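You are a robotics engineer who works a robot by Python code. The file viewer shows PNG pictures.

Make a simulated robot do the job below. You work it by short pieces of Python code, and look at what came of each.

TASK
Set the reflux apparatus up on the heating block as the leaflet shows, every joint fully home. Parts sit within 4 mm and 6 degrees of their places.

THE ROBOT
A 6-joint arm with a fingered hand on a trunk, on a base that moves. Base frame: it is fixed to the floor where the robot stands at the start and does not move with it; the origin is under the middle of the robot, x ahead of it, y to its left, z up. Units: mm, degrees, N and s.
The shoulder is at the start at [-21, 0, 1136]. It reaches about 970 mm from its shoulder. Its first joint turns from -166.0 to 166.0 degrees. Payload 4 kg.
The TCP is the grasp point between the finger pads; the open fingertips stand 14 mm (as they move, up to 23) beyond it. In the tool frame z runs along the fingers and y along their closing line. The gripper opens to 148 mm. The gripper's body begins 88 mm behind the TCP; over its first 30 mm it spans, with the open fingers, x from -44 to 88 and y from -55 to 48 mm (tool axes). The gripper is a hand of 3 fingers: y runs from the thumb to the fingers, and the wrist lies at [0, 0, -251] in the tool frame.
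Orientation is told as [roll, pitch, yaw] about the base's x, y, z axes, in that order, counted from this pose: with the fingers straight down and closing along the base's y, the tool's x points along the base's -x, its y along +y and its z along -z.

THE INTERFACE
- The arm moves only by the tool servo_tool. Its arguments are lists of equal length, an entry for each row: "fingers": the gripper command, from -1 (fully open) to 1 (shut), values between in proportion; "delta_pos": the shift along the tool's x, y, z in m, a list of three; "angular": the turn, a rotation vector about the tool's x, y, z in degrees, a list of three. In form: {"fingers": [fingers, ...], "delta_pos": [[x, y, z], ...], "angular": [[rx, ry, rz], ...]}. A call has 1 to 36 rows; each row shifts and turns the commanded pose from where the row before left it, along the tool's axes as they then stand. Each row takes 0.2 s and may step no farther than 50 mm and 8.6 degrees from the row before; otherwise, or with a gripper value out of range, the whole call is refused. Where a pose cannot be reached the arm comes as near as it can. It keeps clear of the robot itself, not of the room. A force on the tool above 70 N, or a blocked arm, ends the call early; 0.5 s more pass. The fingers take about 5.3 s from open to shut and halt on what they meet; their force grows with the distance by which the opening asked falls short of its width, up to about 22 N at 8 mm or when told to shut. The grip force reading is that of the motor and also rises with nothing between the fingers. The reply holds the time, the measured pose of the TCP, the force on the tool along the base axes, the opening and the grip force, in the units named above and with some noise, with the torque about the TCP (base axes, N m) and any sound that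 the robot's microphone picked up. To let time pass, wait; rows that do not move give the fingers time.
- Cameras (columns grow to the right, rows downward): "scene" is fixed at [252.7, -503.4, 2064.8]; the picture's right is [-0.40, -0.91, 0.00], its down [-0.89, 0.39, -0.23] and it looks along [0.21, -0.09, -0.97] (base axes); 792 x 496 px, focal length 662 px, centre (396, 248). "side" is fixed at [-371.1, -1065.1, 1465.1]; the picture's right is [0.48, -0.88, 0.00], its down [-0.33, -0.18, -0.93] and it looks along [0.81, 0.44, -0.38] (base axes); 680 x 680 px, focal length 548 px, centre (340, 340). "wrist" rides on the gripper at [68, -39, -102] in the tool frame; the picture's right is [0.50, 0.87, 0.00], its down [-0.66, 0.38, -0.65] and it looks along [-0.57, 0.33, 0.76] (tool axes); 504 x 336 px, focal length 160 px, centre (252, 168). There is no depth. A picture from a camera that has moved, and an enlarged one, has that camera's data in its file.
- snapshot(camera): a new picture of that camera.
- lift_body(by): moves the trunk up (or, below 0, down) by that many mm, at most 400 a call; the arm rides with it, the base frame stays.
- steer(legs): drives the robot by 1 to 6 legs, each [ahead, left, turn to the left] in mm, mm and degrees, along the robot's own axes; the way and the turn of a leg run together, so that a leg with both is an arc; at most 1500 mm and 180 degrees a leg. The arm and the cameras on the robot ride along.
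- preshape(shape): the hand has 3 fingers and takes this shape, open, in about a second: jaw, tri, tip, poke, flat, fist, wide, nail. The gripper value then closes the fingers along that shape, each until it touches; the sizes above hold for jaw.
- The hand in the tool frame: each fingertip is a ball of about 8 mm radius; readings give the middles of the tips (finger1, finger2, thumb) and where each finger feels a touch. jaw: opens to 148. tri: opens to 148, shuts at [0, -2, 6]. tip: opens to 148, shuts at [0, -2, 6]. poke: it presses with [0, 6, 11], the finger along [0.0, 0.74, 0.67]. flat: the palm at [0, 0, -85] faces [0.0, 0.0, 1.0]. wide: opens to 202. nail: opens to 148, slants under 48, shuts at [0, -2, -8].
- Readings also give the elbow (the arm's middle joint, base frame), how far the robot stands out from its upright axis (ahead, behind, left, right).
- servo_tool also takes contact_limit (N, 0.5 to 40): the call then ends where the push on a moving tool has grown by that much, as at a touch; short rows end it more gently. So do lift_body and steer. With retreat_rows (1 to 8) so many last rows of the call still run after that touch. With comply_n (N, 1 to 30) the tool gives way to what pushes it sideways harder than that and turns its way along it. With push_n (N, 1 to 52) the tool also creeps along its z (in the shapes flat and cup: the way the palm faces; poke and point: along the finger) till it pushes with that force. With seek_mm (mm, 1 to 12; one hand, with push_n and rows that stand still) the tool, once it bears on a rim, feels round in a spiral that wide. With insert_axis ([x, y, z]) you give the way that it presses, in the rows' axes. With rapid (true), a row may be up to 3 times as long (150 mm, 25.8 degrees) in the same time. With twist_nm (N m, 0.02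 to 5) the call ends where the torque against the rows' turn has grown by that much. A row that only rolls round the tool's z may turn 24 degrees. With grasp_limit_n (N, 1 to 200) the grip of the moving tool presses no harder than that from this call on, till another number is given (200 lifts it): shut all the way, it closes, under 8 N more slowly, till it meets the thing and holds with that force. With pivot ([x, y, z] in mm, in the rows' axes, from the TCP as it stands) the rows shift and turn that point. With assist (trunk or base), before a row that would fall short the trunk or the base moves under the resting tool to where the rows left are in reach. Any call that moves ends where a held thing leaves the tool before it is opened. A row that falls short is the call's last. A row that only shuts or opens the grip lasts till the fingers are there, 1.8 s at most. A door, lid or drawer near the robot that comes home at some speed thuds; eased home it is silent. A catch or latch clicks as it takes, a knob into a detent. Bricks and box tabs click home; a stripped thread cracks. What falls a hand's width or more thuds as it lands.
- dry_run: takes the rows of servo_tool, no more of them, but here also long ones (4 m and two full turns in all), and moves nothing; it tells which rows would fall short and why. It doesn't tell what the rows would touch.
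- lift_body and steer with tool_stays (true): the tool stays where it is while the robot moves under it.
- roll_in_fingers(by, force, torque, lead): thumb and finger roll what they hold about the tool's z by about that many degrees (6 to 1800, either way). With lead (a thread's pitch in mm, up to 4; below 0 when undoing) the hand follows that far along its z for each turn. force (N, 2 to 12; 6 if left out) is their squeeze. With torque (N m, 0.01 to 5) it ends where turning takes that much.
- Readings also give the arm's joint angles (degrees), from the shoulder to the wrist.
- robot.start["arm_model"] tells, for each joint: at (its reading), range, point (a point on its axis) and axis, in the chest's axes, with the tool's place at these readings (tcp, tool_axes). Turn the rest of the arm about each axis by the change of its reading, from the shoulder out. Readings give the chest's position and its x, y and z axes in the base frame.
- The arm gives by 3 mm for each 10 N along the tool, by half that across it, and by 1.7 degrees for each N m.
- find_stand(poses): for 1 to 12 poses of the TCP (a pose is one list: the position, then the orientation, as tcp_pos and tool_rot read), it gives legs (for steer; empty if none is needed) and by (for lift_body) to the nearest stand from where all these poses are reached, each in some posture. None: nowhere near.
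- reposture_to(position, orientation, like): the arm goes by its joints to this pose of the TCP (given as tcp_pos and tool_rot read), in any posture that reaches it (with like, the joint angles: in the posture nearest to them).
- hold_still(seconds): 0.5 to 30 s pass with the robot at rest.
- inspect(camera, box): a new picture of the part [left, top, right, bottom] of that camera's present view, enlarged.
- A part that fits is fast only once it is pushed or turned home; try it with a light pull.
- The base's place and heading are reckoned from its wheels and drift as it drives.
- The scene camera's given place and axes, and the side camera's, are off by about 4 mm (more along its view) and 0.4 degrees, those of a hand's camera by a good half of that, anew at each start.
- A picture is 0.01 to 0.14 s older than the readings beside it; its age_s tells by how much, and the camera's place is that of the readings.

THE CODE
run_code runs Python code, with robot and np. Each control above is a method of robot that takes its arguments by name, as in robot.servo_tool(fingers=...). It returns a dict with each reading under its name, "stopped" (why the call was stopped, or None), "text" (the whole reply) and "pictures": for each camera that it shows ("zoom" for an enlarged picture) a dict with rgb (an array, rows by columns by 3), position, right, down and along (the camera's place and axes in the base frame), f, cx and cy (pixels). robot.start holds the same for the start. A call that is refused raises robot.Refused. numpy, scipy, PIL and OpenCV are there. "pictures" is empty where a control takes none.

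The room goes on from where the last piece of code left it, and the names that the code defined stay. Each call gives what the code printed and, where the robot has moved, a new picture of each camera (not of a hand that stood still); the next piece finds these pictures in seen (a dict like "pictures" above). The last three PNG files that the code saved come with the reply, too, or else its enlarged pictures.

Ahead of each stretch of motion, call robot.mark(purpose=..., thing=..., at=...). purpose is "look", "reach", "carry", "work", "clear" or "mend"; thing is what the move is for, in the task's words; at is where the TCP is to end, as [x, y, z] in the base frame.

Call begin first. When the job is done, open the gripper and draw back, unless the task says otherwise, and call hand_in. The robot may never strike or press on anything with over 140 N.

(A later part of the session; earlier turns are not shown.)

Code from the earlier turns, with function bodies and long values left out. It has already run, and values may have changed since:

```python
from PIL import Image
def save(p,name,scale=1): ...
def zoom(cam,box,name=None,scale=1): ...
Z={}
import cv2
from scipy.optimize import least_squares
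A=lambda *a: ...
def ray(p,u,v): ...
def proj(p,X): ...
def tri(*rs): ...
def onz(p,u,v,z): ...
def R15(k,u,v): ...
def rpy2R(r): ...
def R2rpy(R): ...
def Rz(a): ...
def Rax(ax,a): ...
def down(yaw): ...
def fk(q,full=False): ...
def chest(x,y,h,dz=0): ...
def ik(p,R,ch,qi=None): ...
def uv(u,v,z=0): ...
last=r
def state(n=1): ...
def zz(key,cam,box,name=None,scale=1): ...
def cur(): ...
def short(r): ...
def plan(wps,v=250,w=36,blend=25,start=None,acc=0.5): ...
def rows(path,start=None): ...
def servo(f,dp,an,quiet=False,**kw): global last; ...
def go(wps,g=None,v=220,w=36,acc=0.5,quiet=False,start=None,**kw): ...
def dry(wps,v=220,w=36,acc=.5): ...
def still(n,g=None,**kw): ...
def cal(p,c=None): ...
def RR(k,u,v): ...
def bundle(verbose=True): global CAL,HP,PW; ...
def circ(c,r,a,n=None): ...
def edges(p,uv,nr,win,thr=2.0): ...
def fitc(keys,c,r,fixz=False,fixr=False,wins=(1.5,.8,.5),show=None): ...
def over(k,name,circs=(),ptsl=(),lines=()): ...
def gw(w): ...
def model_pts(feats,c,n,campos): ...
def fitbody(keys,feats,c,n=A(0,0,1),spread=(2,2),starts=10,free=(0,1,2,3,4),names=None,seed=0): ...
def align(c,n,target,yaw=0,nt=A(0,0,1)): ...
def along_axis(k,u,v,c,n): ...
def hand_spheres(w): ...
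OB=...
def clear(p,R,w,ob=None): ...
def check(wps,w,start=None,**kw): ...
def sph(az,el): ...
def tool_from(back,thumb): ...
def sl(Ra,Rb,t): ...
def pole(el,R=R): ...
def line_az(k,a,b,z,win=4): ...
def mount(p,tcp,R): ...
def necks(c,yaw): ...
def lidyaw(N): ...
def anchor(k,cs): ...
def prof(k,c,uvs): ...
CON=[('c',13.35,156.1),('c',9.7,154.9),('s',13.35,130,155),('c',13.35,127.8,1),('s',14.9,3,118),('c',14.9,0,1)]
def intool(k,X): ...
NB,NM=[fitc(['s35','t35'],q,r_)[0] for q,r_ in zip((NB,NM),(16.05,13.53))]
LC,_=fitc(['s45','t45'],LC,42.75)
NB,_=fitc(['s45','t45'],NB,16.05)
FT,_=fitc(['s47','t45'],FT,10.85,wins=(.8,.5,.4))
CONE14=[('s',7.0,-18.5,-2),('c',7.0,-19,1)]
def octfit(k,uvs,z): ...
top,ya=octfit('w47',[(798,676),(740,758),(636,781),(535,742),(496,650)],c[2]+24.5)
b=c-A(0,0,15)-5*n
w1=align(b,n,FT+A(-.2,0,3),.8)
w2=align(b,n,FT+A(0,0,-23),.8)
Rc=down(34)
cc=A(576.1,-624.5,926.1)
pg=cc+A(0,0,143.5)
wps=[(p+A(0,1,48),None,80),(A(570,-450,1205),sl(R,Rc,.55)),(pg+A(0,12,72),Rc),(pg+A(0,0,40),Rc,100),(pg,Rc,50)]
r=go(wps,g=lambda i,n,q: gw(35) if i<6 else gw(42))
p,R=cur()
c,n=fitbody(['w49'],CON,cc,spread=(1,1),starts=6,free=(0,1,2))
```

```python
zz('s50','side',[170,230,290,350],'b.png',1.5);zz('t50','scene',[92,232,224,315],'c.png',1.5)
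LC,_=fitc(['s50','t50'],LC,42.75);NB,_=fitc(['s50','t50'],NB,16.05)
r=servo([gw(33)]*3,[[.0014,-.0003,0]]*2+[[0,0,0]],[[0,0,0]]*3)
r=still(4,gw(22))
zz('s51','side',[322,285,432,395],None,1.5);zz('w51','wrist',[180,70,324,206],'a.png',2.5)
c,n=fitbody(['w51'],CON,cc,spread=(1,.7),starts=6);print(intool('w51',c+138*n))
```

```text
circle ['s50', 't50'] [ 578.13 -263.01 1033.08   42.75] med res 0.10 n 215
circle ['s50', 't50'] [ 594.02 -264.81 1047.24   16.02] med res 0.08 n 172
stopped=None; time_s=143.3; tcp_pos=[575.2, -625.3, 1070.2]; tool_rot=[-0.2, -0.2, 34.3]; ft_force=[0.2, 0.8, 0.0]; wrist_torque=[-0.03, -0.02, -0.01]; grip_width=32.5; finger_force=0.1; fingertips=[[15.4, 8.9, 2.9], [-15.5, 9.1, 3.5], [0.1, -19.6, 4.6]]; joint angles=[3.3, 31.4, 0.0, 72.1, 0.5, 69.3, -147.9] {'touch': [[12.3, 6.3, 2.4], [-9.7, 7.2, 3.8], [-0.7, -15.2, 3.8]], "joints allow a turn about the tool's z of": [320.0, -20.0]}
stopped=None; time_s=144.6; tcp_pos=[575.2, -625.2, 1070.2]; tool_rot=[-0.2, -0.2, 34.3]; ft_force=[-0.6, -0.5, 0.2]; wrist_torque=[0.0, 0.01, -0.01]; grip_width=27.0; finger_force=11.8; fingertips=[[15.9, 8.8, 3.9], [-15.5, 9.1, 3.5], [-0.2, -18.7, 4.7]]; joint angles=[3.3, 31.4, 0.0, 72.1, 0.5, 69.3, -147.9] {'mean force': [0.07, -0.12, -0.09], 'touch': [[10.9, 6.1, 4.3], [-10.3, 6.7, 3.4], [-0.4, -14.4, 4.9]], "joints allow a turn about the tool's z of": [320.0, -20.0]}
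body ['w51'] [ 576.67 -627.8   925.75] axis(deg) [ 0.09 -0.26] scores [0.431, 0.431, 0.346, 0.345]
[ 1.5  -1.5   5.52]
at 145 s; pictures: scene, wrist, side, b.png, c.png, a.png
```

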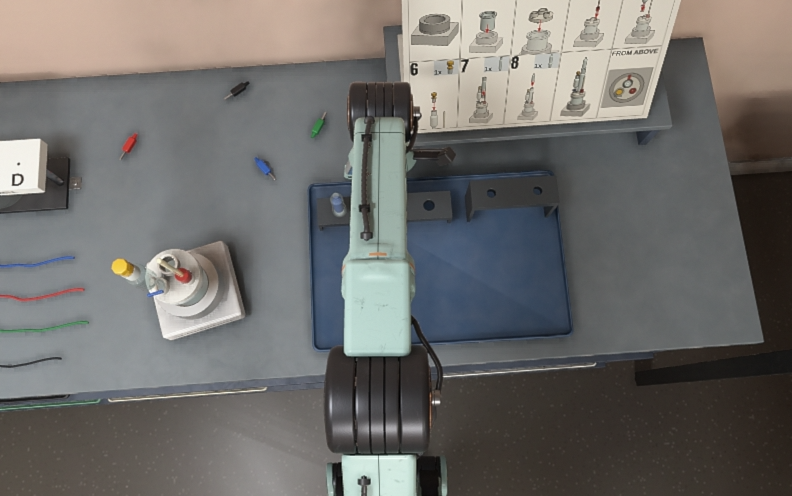

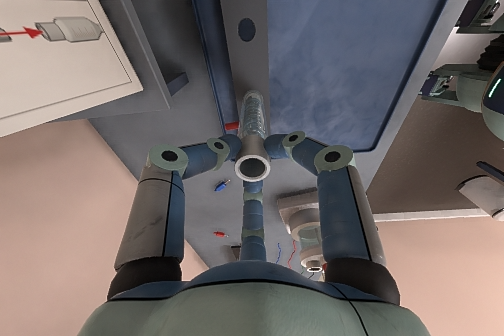

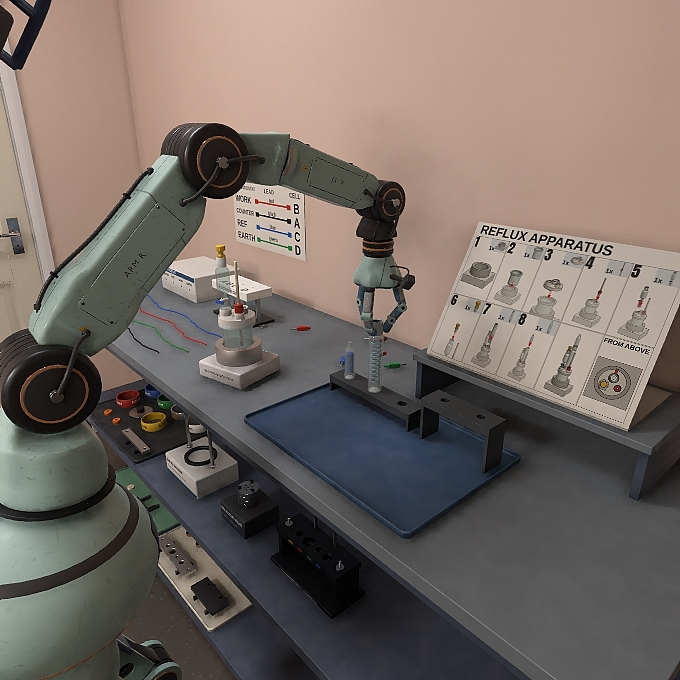

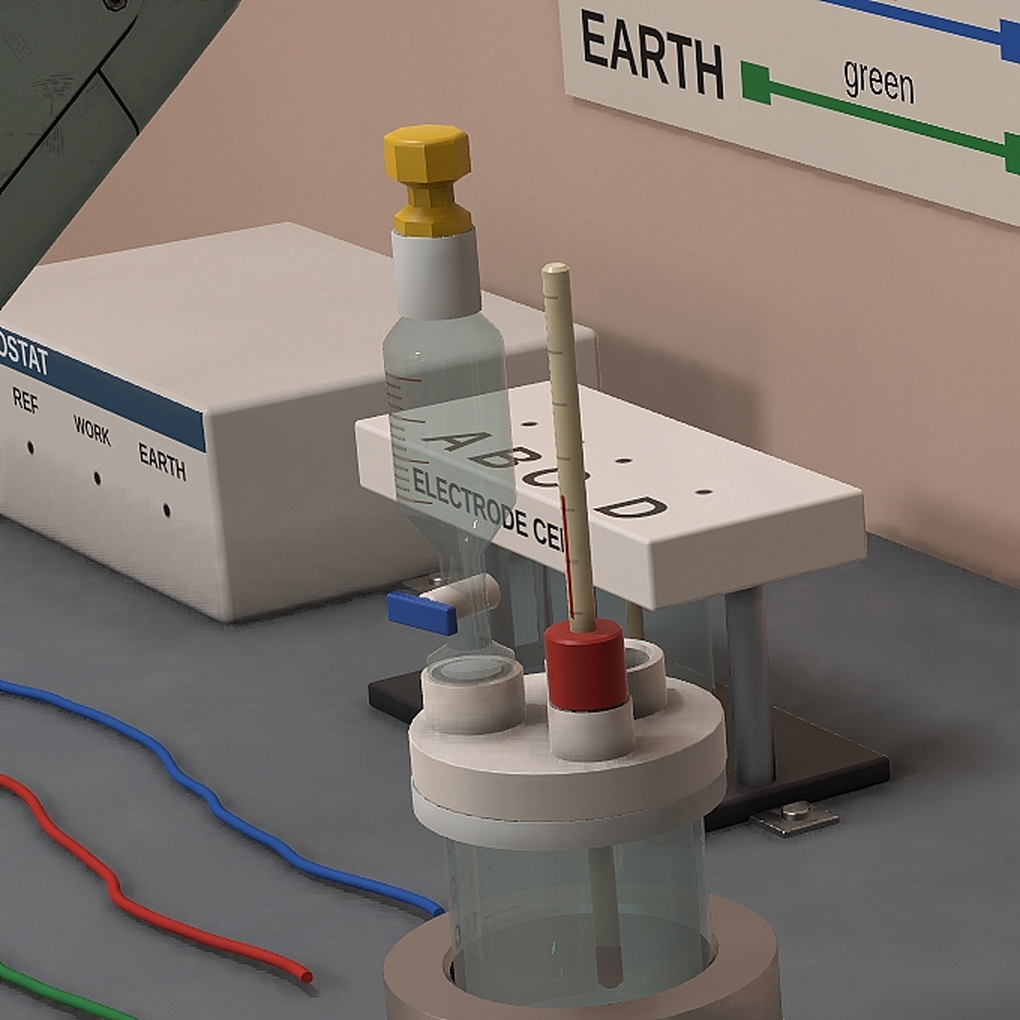

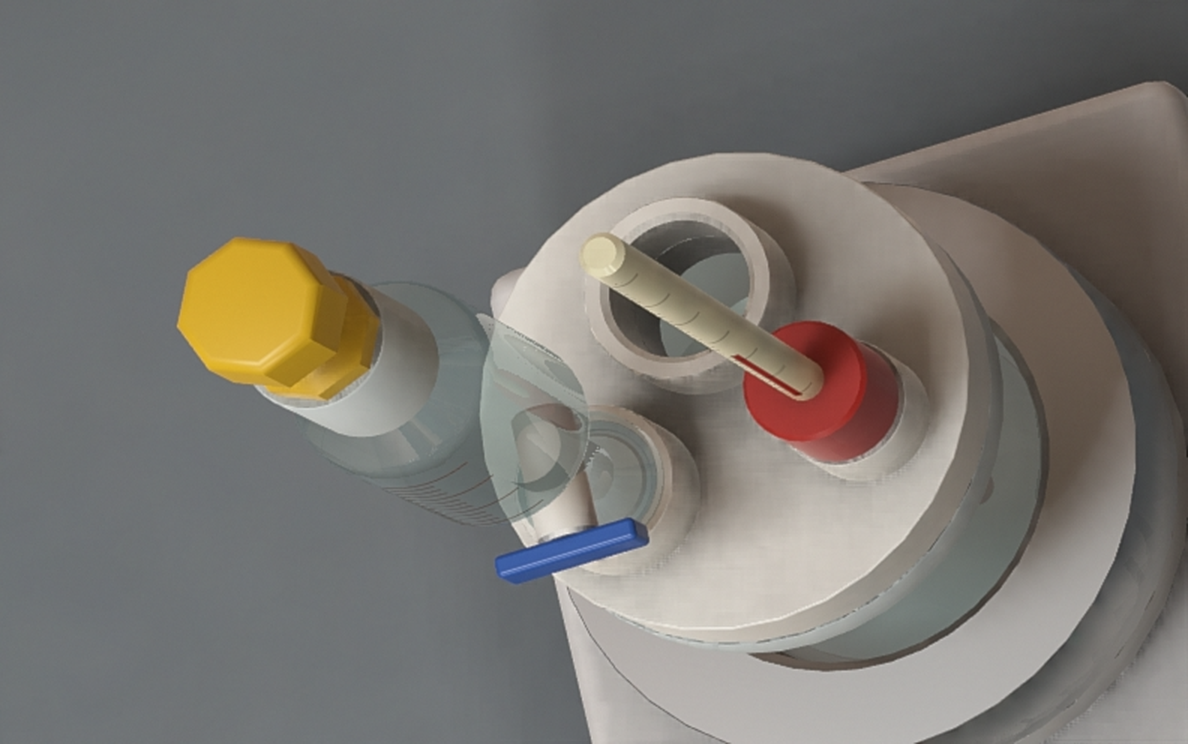

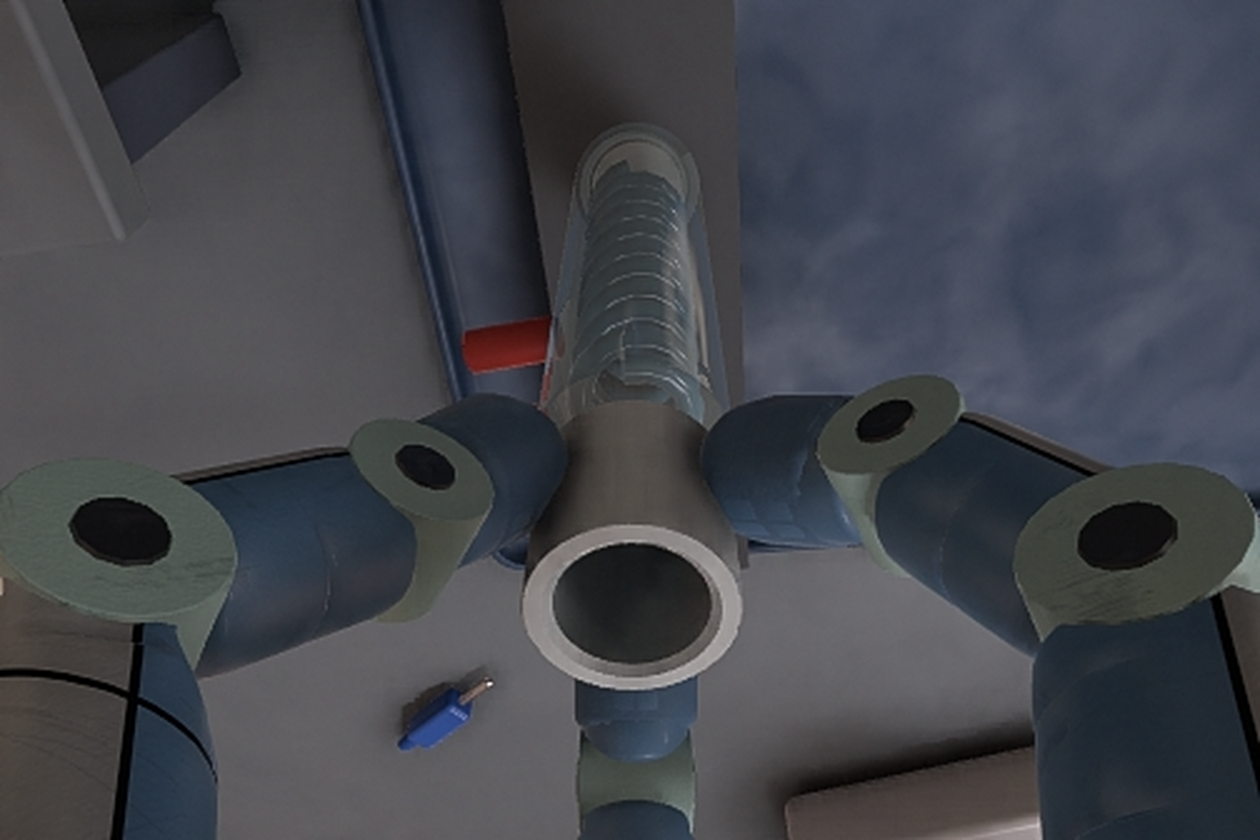

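```python
p,R=cur()
robot.mark(purpose='carry',thing='condenser',at=(NB+A(0,0,144)).tolist())
r=go([(p+A(0,.3,5),R,15),(p+A(0,.5,38),R,24)],acc=.2,contact_limit=5)
zz('s52','side',[312,280,432,400],'a.png',1.5);zz('w52','wrist',[180,70,324,206],'b.png',2.5)
c,n=fitbody(['w52'],CON,c+A(0,0,38),spread=(1,.7),starts=8);print(intool('w52',c+138*n))
print(prof('s52',cc,[(565,700)]))
```

```text
stopped=None; time_s=146.9; tcp_pos=[575.7, -625.6, 1107.5]; tool_rot=[-0.2, -0.2, 34.2]; ft_force=[-0.6, -0.6, -1.1]; wrist_torque=[0.02, -0.03, 0.01]; grip_width=26.8; finger_force=12.6; fingertips=[[15.9, 8.8, 3.9], [-15.5, 9.1, 3.5], [-0.2, -18.7, 4.7]]; joint angles=[3.3, 30.0, 0.0, 68.1, 0.5, 74.7, -147.8] {'touch': [[11.0, 6.6, 4.1], [-10.7, 6.5, 4.3], [-0.7, -14.1, 4.4]], "joints allow a turn about the tool's z of": [320.0, -20.0]}
body ['w52'] [ 577.09 -627.54  964.46] axis(deg) [ 0.25 -0.25] scores [0.472, 0.472, 0.472, 0.472]
[ 1.26 -1.13  5.71]
[(6.4, 63.8)]
at 147 s; pictures: scene, wrist, side, a.png, b.png
```

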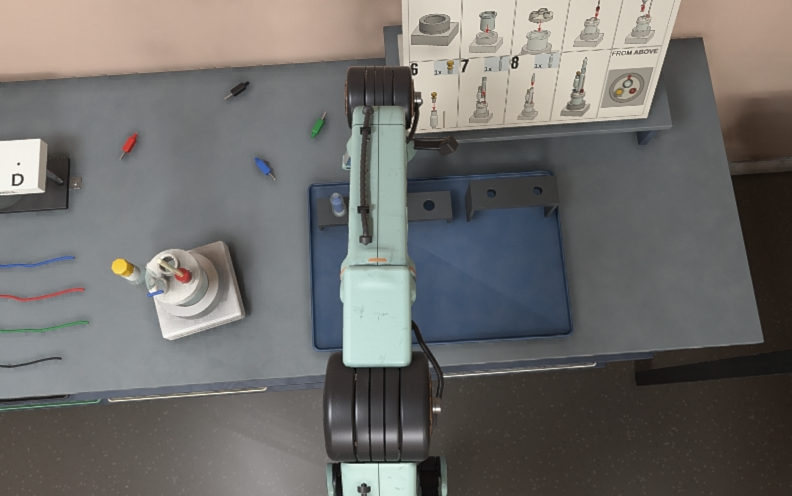

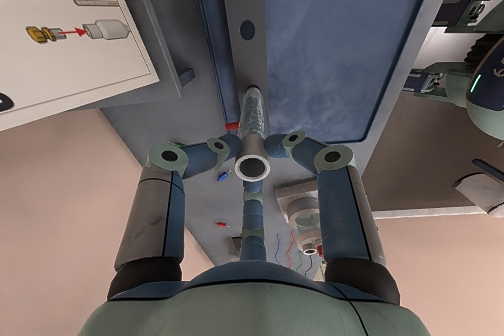

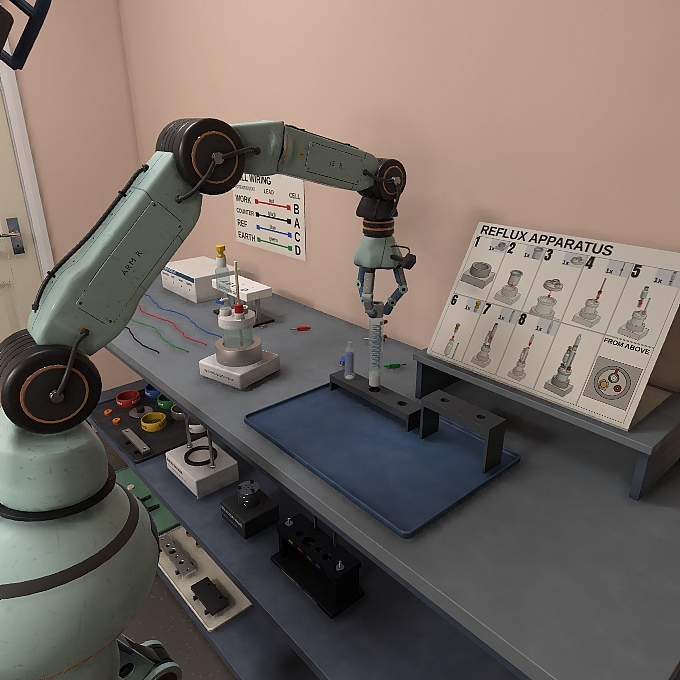

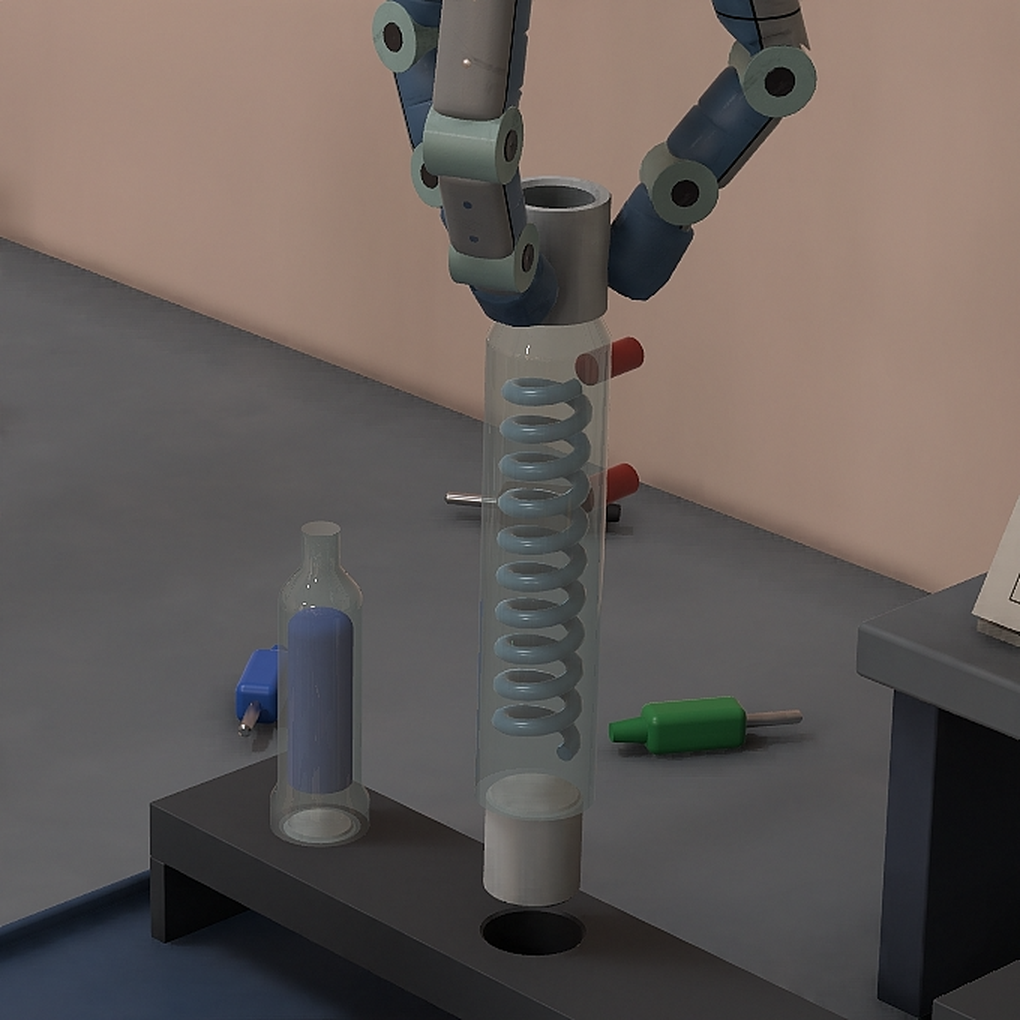

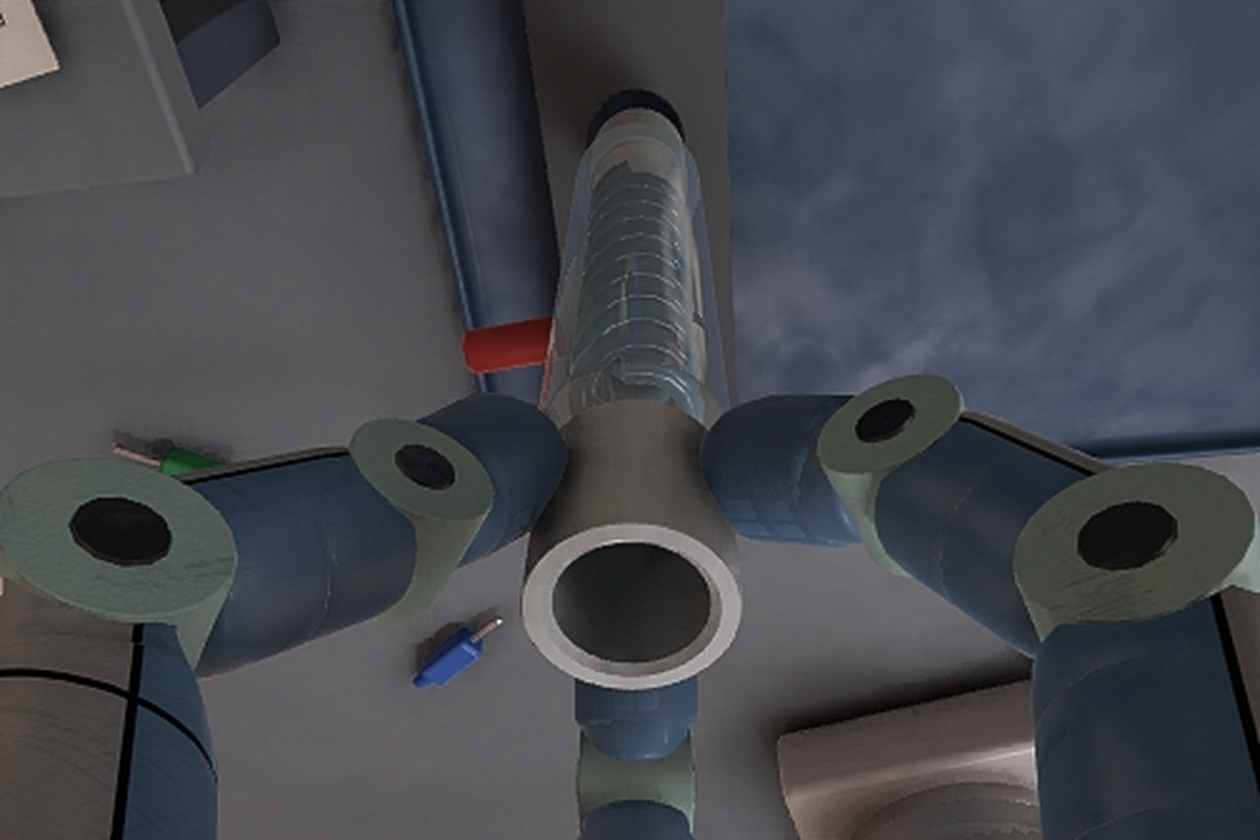

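```python
print(prof('s52',cc,[(582,815),(579,888),(638,478),(644,352)]))
zz('w52b','wrist',[215,100,299,156],None,2.5)
def barb(k,c,n,h=82.5):
    p=cal(Z[k]);im=np.asarray(p['rgb']).astype(float);m=((im[...,0]>1.7*im[...,1])&(im[...,0]>1.7*im[...,2])&(im[...,0]>45)).astype('uint8')
    vv,uu=np.nonzero(m);o=c+h*n;P=np.array([onz(p,u+.5,v+.5,o[2]) for u,v in zip(uu,vv)])-o;rr=np.hypot(P[:,0],P[:,1]);a=np.degrees(np.arctan2(P[:,1],P[:,0]))
    return a[(rr>20)&(rr<29)]
c49,_=fitbody(['w49'],CON,A(576.7,-626.4,924.9),spread=(.3,.3),starts=2,free=(0,1,2))
a=barb('w49',c49,A(0,0,1));a=a[a<-3];print('rack',np.percentile(a,[2,50,98]))
a=barb('w52b',c,n);print('now',np.percentile(a,[2,50,98]))
print(line_az('w49',(478,349),(548,343),1008,2),line_az('w49',(475,304),(550,298),1008,2),line_az('w52',(480,372),(543,362),1046,2),line_az('w52',(475,328),(545,317),1046,2))
```

```text
[(11.3, 32.8), (11.0, 12.6), (22.5, 122.8), (23.0, 154.9)]
body ['w49'] [ 576.68 -626.42  924.84] axis(deg) [0. 0.] scores [0.483, 0.483]
rack [-38.16 -27.74 -18.64]
now [-32.67 -22.01 -12.43]
-23.20279 -20.07917 -15.839096 -15.366116
at 147 s; pictures: 277_zoom.png
```

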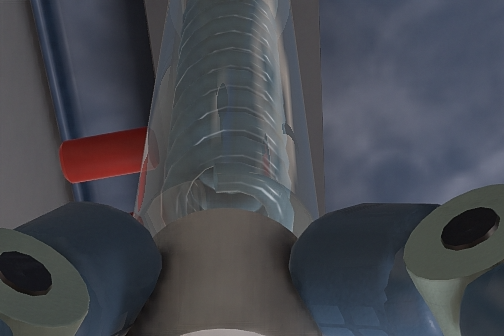

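```python
CON2=CON+[('s',11.9,-24,-3),('c',11.9,-25,1)]
p,R=cur();sh=p+R@A(1.2,-1.1,143.7);yw=8.3;up=A(0,0,1);aw=sph(-42,0)
wps=[align(sh,up,sh+A(-4,2,35),0),align(sh,up,A(560,-560,1070),3),align(sh,up,NB+A(32,-90,52),yw),(*align(sh,up,NB+aw*22+A(0,0,42),yw),100),(*align(sh,up,NB+aw*4+A(0,0,35),yw),40)]
OB.pop('cond');check(wps,27)
r=go(wps,v=160,acc=.6)
zz('s53','side',[170,205,310,345],'a.png',1.5);zz('w53','wrist',[180,70,324,206],None,2.5);zz('w53b','wrist',[212,65,296,121],'b.png',2.5);zz('t53','scene',[102,215,234,305],'c.png',1.5)
```

```text
16 rows; q end [ -34.8    27.93    0.     54.03   -4.05   92.03 -118.25] max step [5.3  3.06 0.   5.79 0.65 3.99 4.02]
{'vessel': (178, 'finger', 15), 'ring': (248, 'finger', 15), 'base': (288, 'finger', 15), 'dry': (102, 'finger', 0), 'tray': (216, 'finger', 0), 'therm': (44, 'finger', 15), 'rack1': (177, 'finger', 0), 'rack1b': (177, 'finger', 0), 'necks': (163, 'finger', 15), 'cap': (142, 'finger', 14), 'fun': (73, 'finger', 15), 'funtop': (22, 'finger', 15)}
stopped=None; time_s=151.4; tcp_pos=[597.7, -265.6, 1226.5]; tool_rot=[-0.1, 0.0, 42.3]; ft_force=[-0.4, 0.9, -0.8]; wrist_torque=[-0.01, -0.01, 0.05]; grip_width=27.8; finger_force=12.1; fingertips=[[15.9, 8.8, 3.9], [-15.2, 9.0, 3.8], [-0.2, -18.7, 4.7]]; joint angles=[-34.9, 28.4, 0.0, 53.4, -3.9, 92.5, -118.0] {'touch': [[11.0, 5.5, 4.2], [-10.5, 7.5, 5.2], [0.4, -13.5, 5.1]], "joints allow a turn about the tool's z of": [290.0, -50.0]}
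at 151 s; pictures: scene, wrist, side, a.png, b.png, c.png
```

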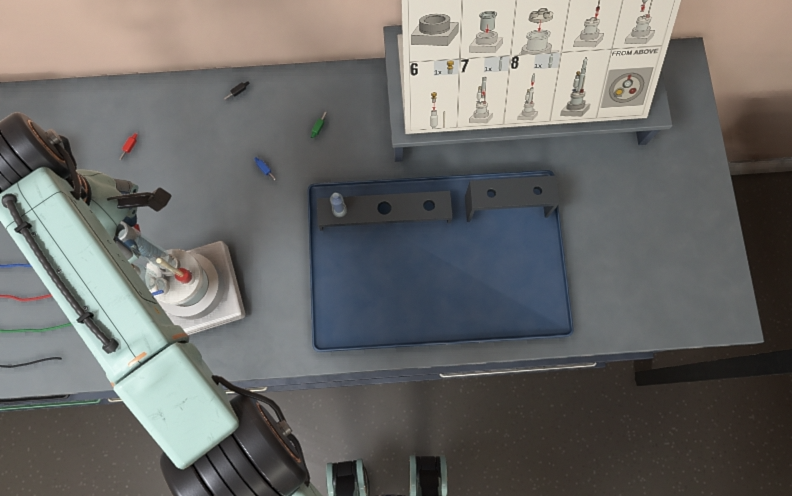

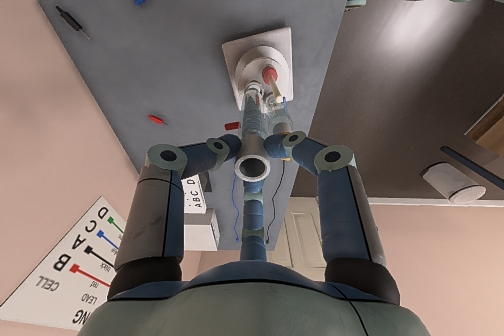

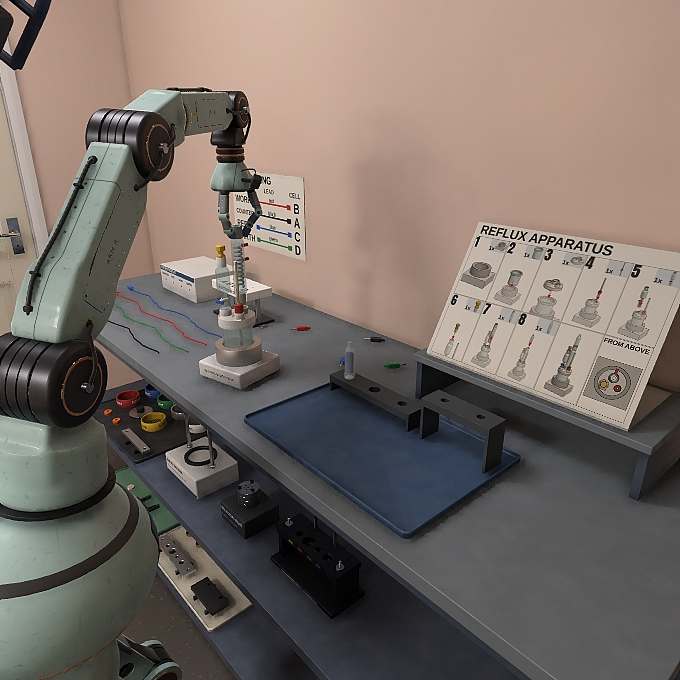

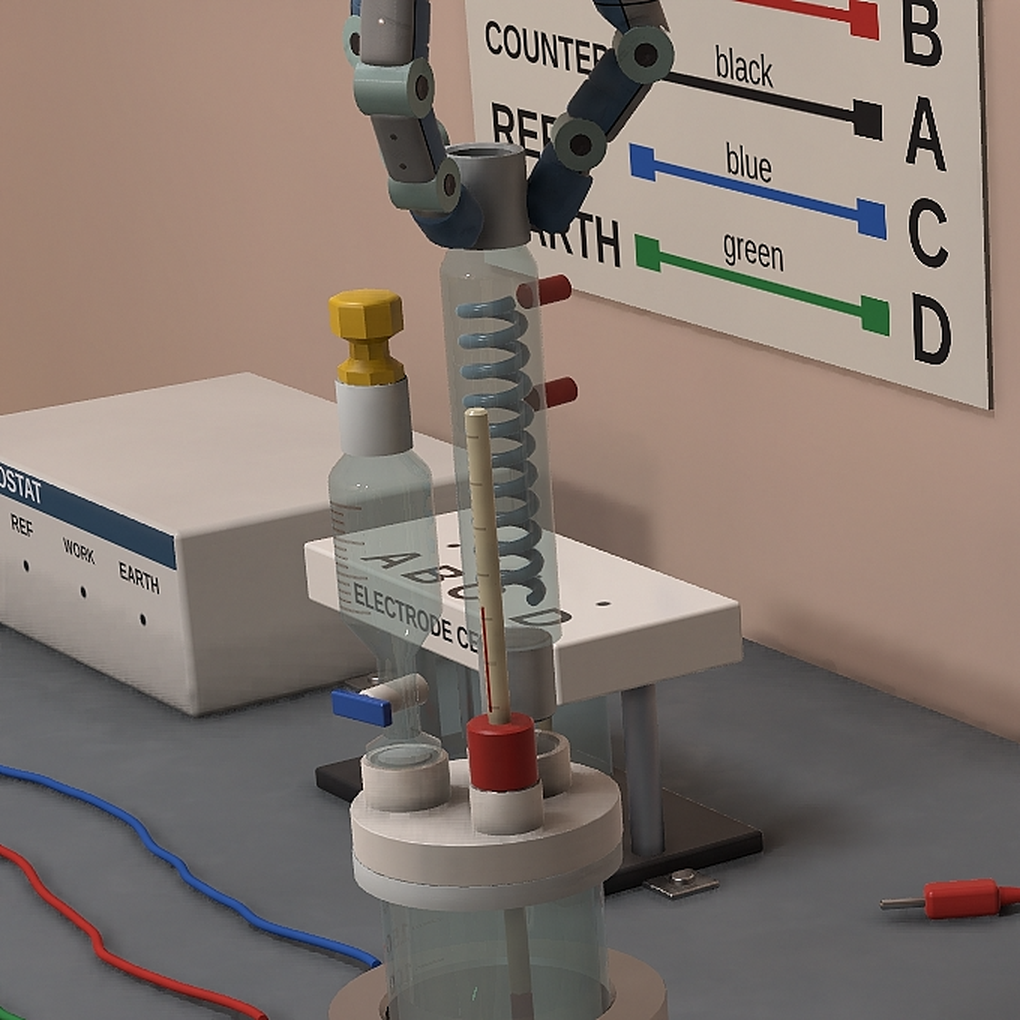

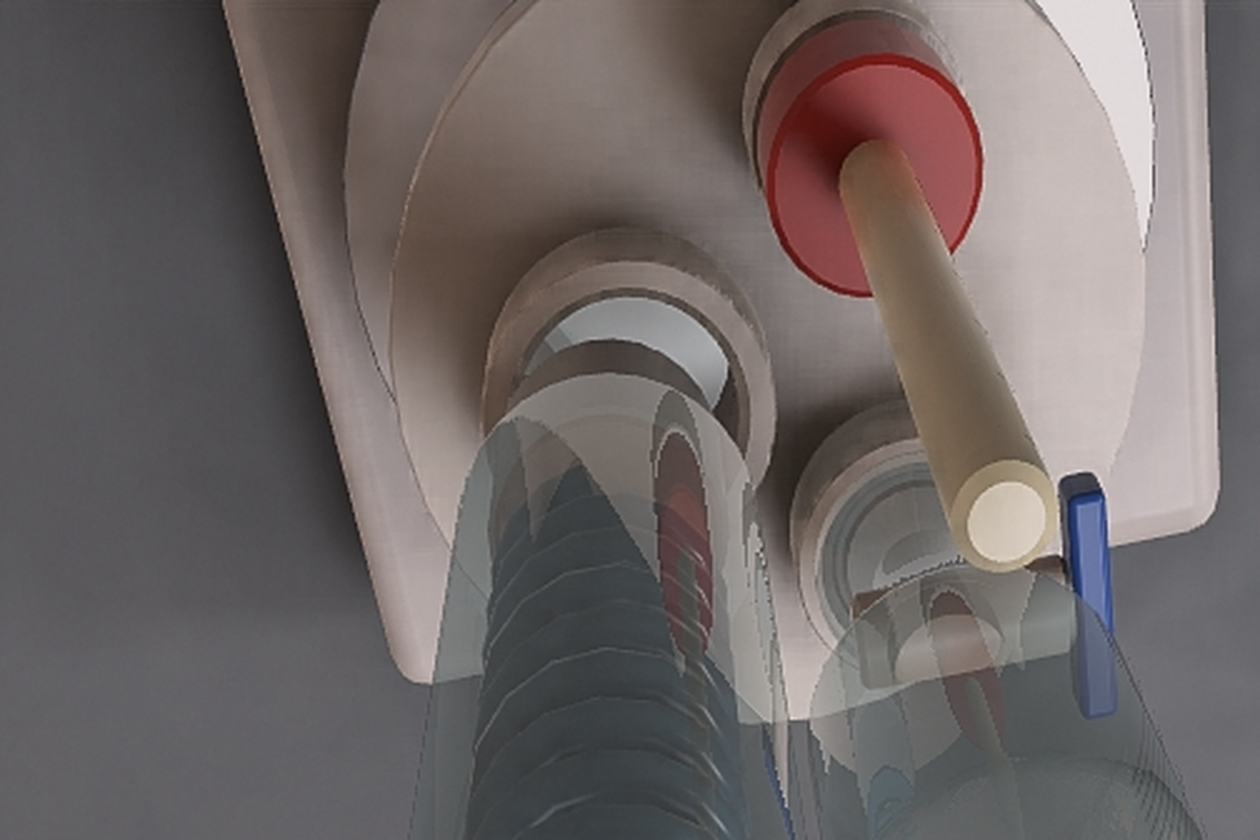

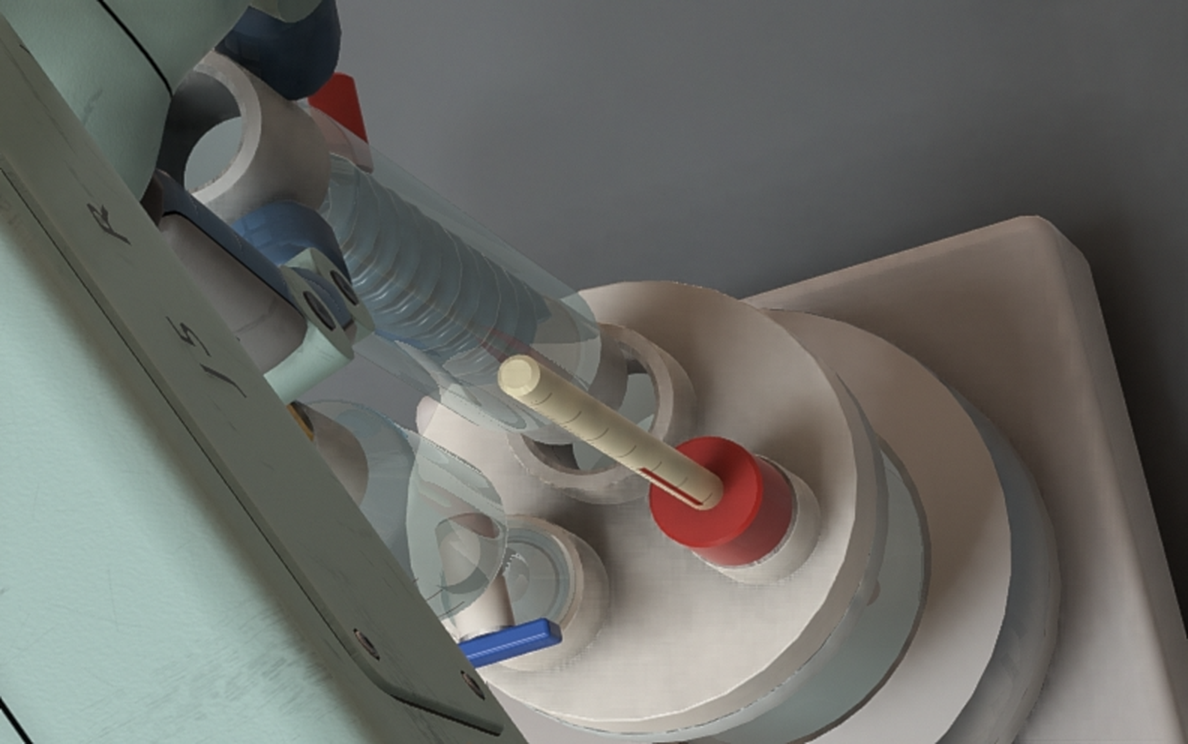

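```python
print(CON2); print(cur())
```

```text
[('c', 13.35, 156.1), ('c', 9.7, 154.9), ('s', 13.35, 130, 155), ('c', 13.35, 127.8, 1), ('s', 14.9, 3, 118), ('c', 14.9, 0, 1), ('s', 11.9, -24, -3), ('c', 11.9, -25, 1)]
(array([ 597.7, -265.6, 1226.5]), array([[-0.74, -0.67,  0.  ],
       [-0.67,  0.74, -0.  ],
       [-0.  , -0.  , -1.  ]]))
at 151 s; pictures: none, as the robot has not moved
```

```python
anchor('w53b',[(LC,42.75),(NB,16.05)]); Z['w53']['position']=Z['w53b']['position']
c,n=fitbody(['s53','w53b','t53','w53'],CON2,NB+A(3,-1,35),names=['a.png','b.png','c.png'])
print('rel',c-NB,'bottom',c-26*n-NB)
```

```text
circle ['w53b'] [ 579.82 -265.31 1033.08   42.75] med res 0.15 n 43
circle ['w53b'] [ 593.48 -263.88 1047.24   16.05] med res 0.18 n 49
anchor [ 0.57 -0.69  0.  ]
body ['s53', 'w53b', 't53', 'w53'] [ 600.17 -262.03 1080.31] axis(deg) [-0.81 -1.26] scores [0.271, 0.261, 0.26, 0.25]
rel [ 6.15  2.79 33.06] bottom [6.51 3.36 7.07]
at 151 s; pictures: a.png, b.png, c.png
```

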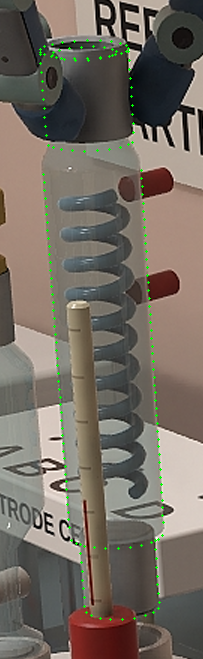

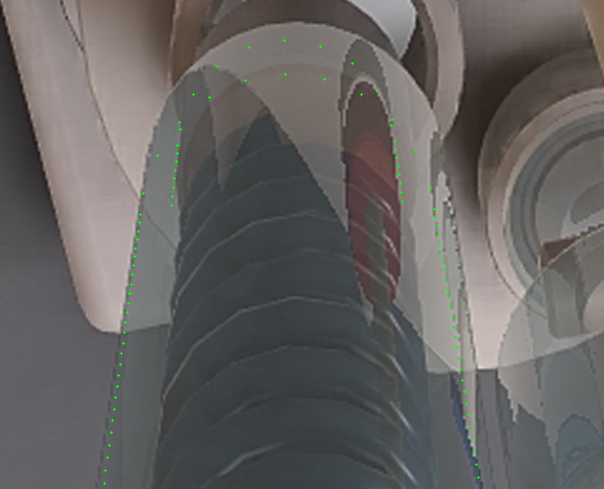

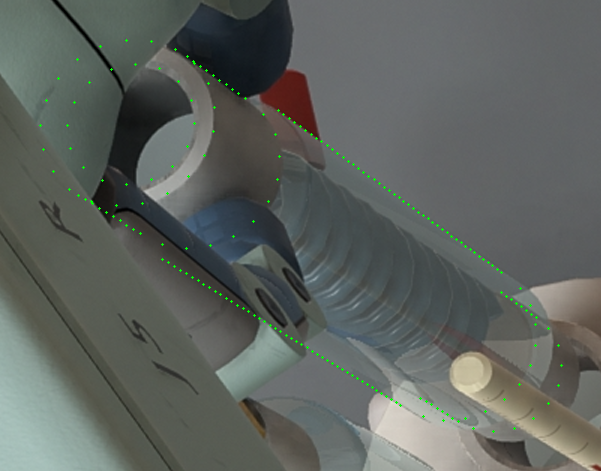

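```python
c,n=fitbody(['s53','t53'],CON2,NB+A(3,-1,35),spread=(1.2,.7),starts=14,names=['a.png','c.png'])
print('rel',c-NB,'bottom',c-26*n-NB)
Image.fromarray(np.asarray(Z['w53']['rgb']).astype('uint8')).resize((1008,952)).save('b.png');print(np.asarray(Z['w53']['rgb']).shape)
```

```text
body ['s53', 't53'] [ 596.76 -264.58 1082.38] axis(deg) [-0.01 -0.47] scores [0.38, 0.38, 0.38, 0.38]
rel [ 2.74  0.23 35.14] bottom [2.74 0.45 9.14]
(336, 504, 3)
at 151 s; pictures: a.png, c.png, b.png
```

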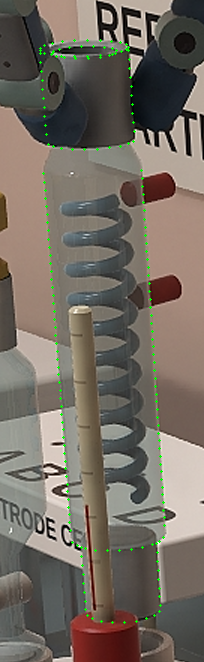

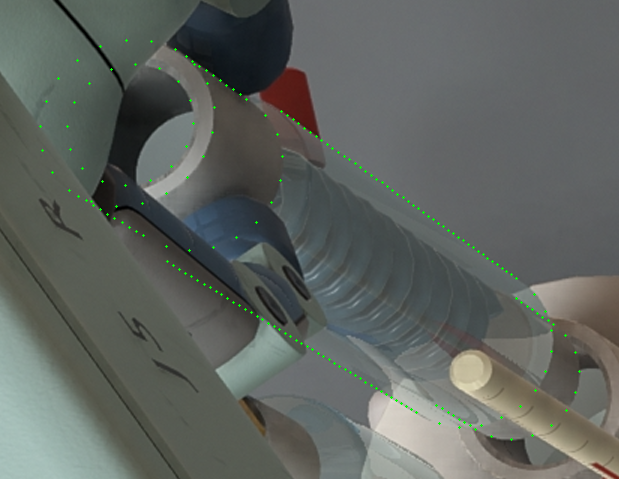

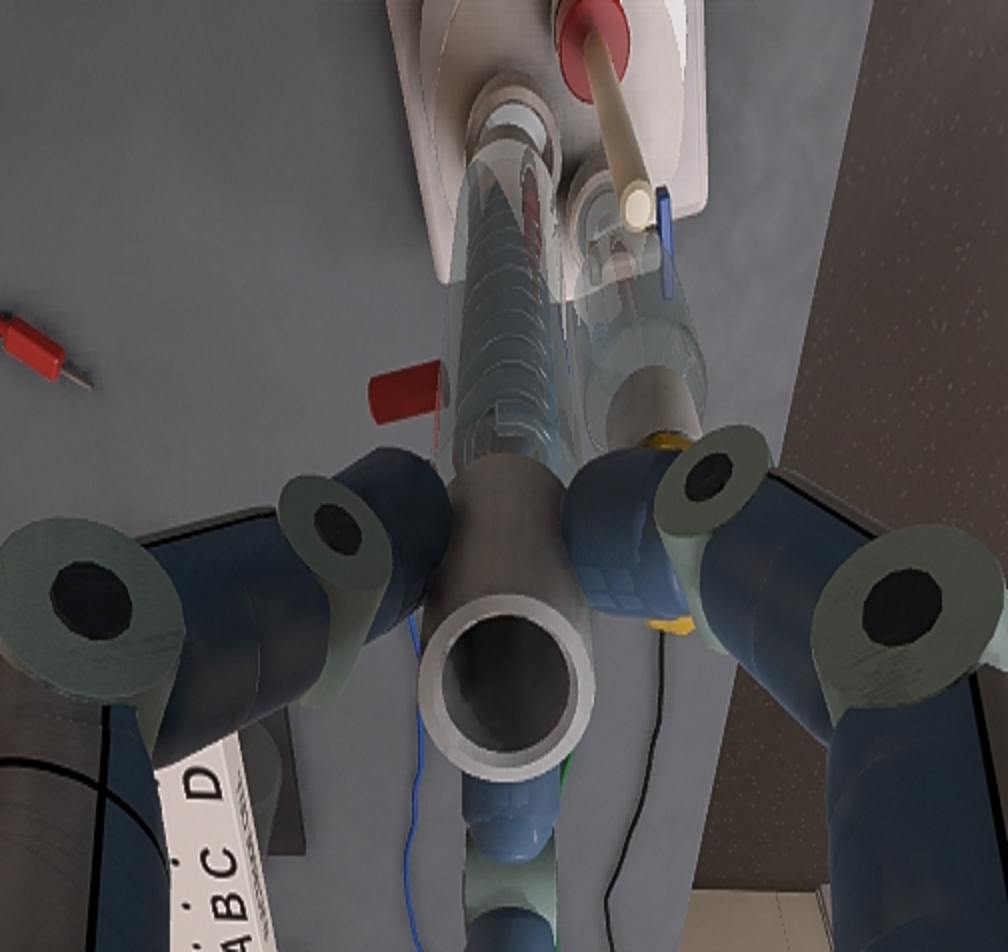

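```python
anchor('w53b',[(NB,16.05)]); Z['w53']['position']=Z['w53b']['position']
c2,n2=fitbody(['s53','w53b','t53','w53'],CON2,c,n,spread=(.7,.3),starts=6,names=['a.png','b.png','c.png'])
print('rel',c2-NB,'bottom',c2-26*n2-NB)
a=barb('w53',c2,n2);print(len(a),np.percentile(a,[5,50,95]) if len(a) else None)
print(last['force'] if 'force' in last else last.keys())
```

```text
circle ['w53b'] [ 594.08 -263.41 1047.24   16.05] med res 0.18 n 62
anchor [0.05 1.41 0.  ]
body ['s53', 'w53b', 't53', 'w53'] [ 594.54 -266.04 1083.02] axis(deg) [ 0.59 -0.09] scores [0.255, 0.255, 0.247, 0.246]
rel [ 0.52 -1.23 35.77] bottom [ 0.25 -1.19  9.77]
356 [-30.56 -20.66 -11.78]
dict_keys(['stopped', 'text', 'time_s', 'tcp_pos', 'tool_rot', 'ft_force', 'wrist_torque', 'grip_width', 'finger_force', 'shape', 'fingertips', 'touch', 'joint angles', 'elbow', "joints allow a turn about the tool's z of", 'trunk travel left (down, up)', 'robot x, y, heading', 'stands out', 'chest position', 'chest axes', 'pictures'])
at 151 s; pictures: a.png, b.png, c.png
```

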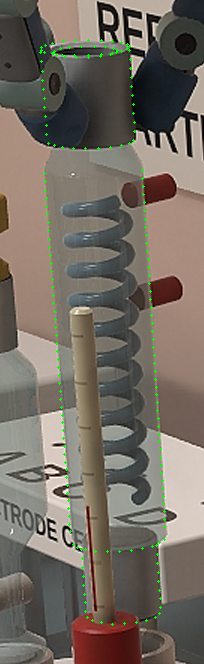

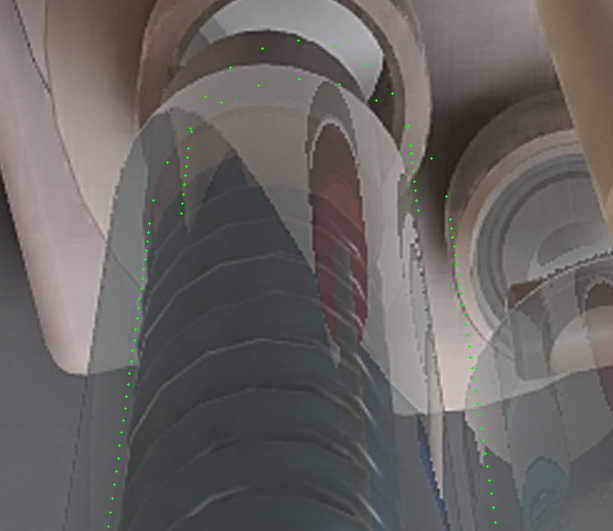

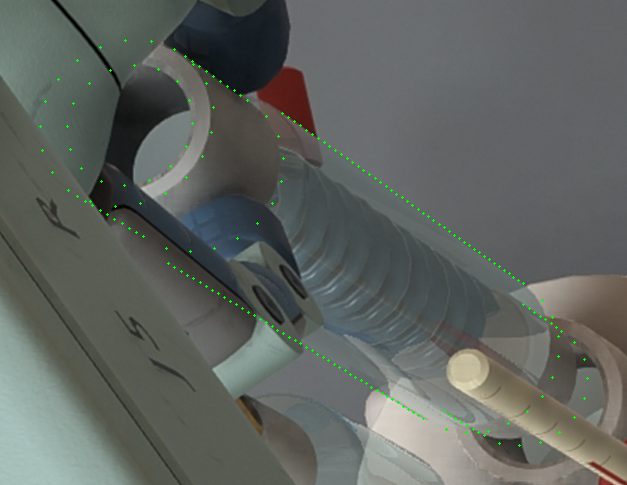

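```python
zz('w54','wrist',[0,0,504,336],None,2); zz('w54b','wrist',[205,10,325,110],None,2)
def ov(k,name,items):
    p=cal(Z[k]);s=p['scale'];im=cv2.resize(np.asarray(p['rgb']).astype('uint8'),None,fx=s,fy=s,interpolation=cv2.INTER_CUBIC)
    for P,col in items:
        for q in proj(p,P)*s: cv2.circle(im,(int(q[0]),int(q[1])),1,col,-1)
    Image.fromarray(im).save(name)
aa=np.linspace(0,2*np.pi,60,endpoint=False)
for k,nm in (('w54','a.png'),('w54b','b.png')):
    ov(k,nm,[(model_pts(CON2,c,n,cal(Z[k])['position'].copy())[0],(0,255,0)),(circ(NB,16.05,aa),(255,0,0)),(circ(LC,42.75,aa),(255,255,0)),(circ(NM,13.35,aa),(255,0,0))])
```

```text
at 151 s; pictures: a.png, b.png
```

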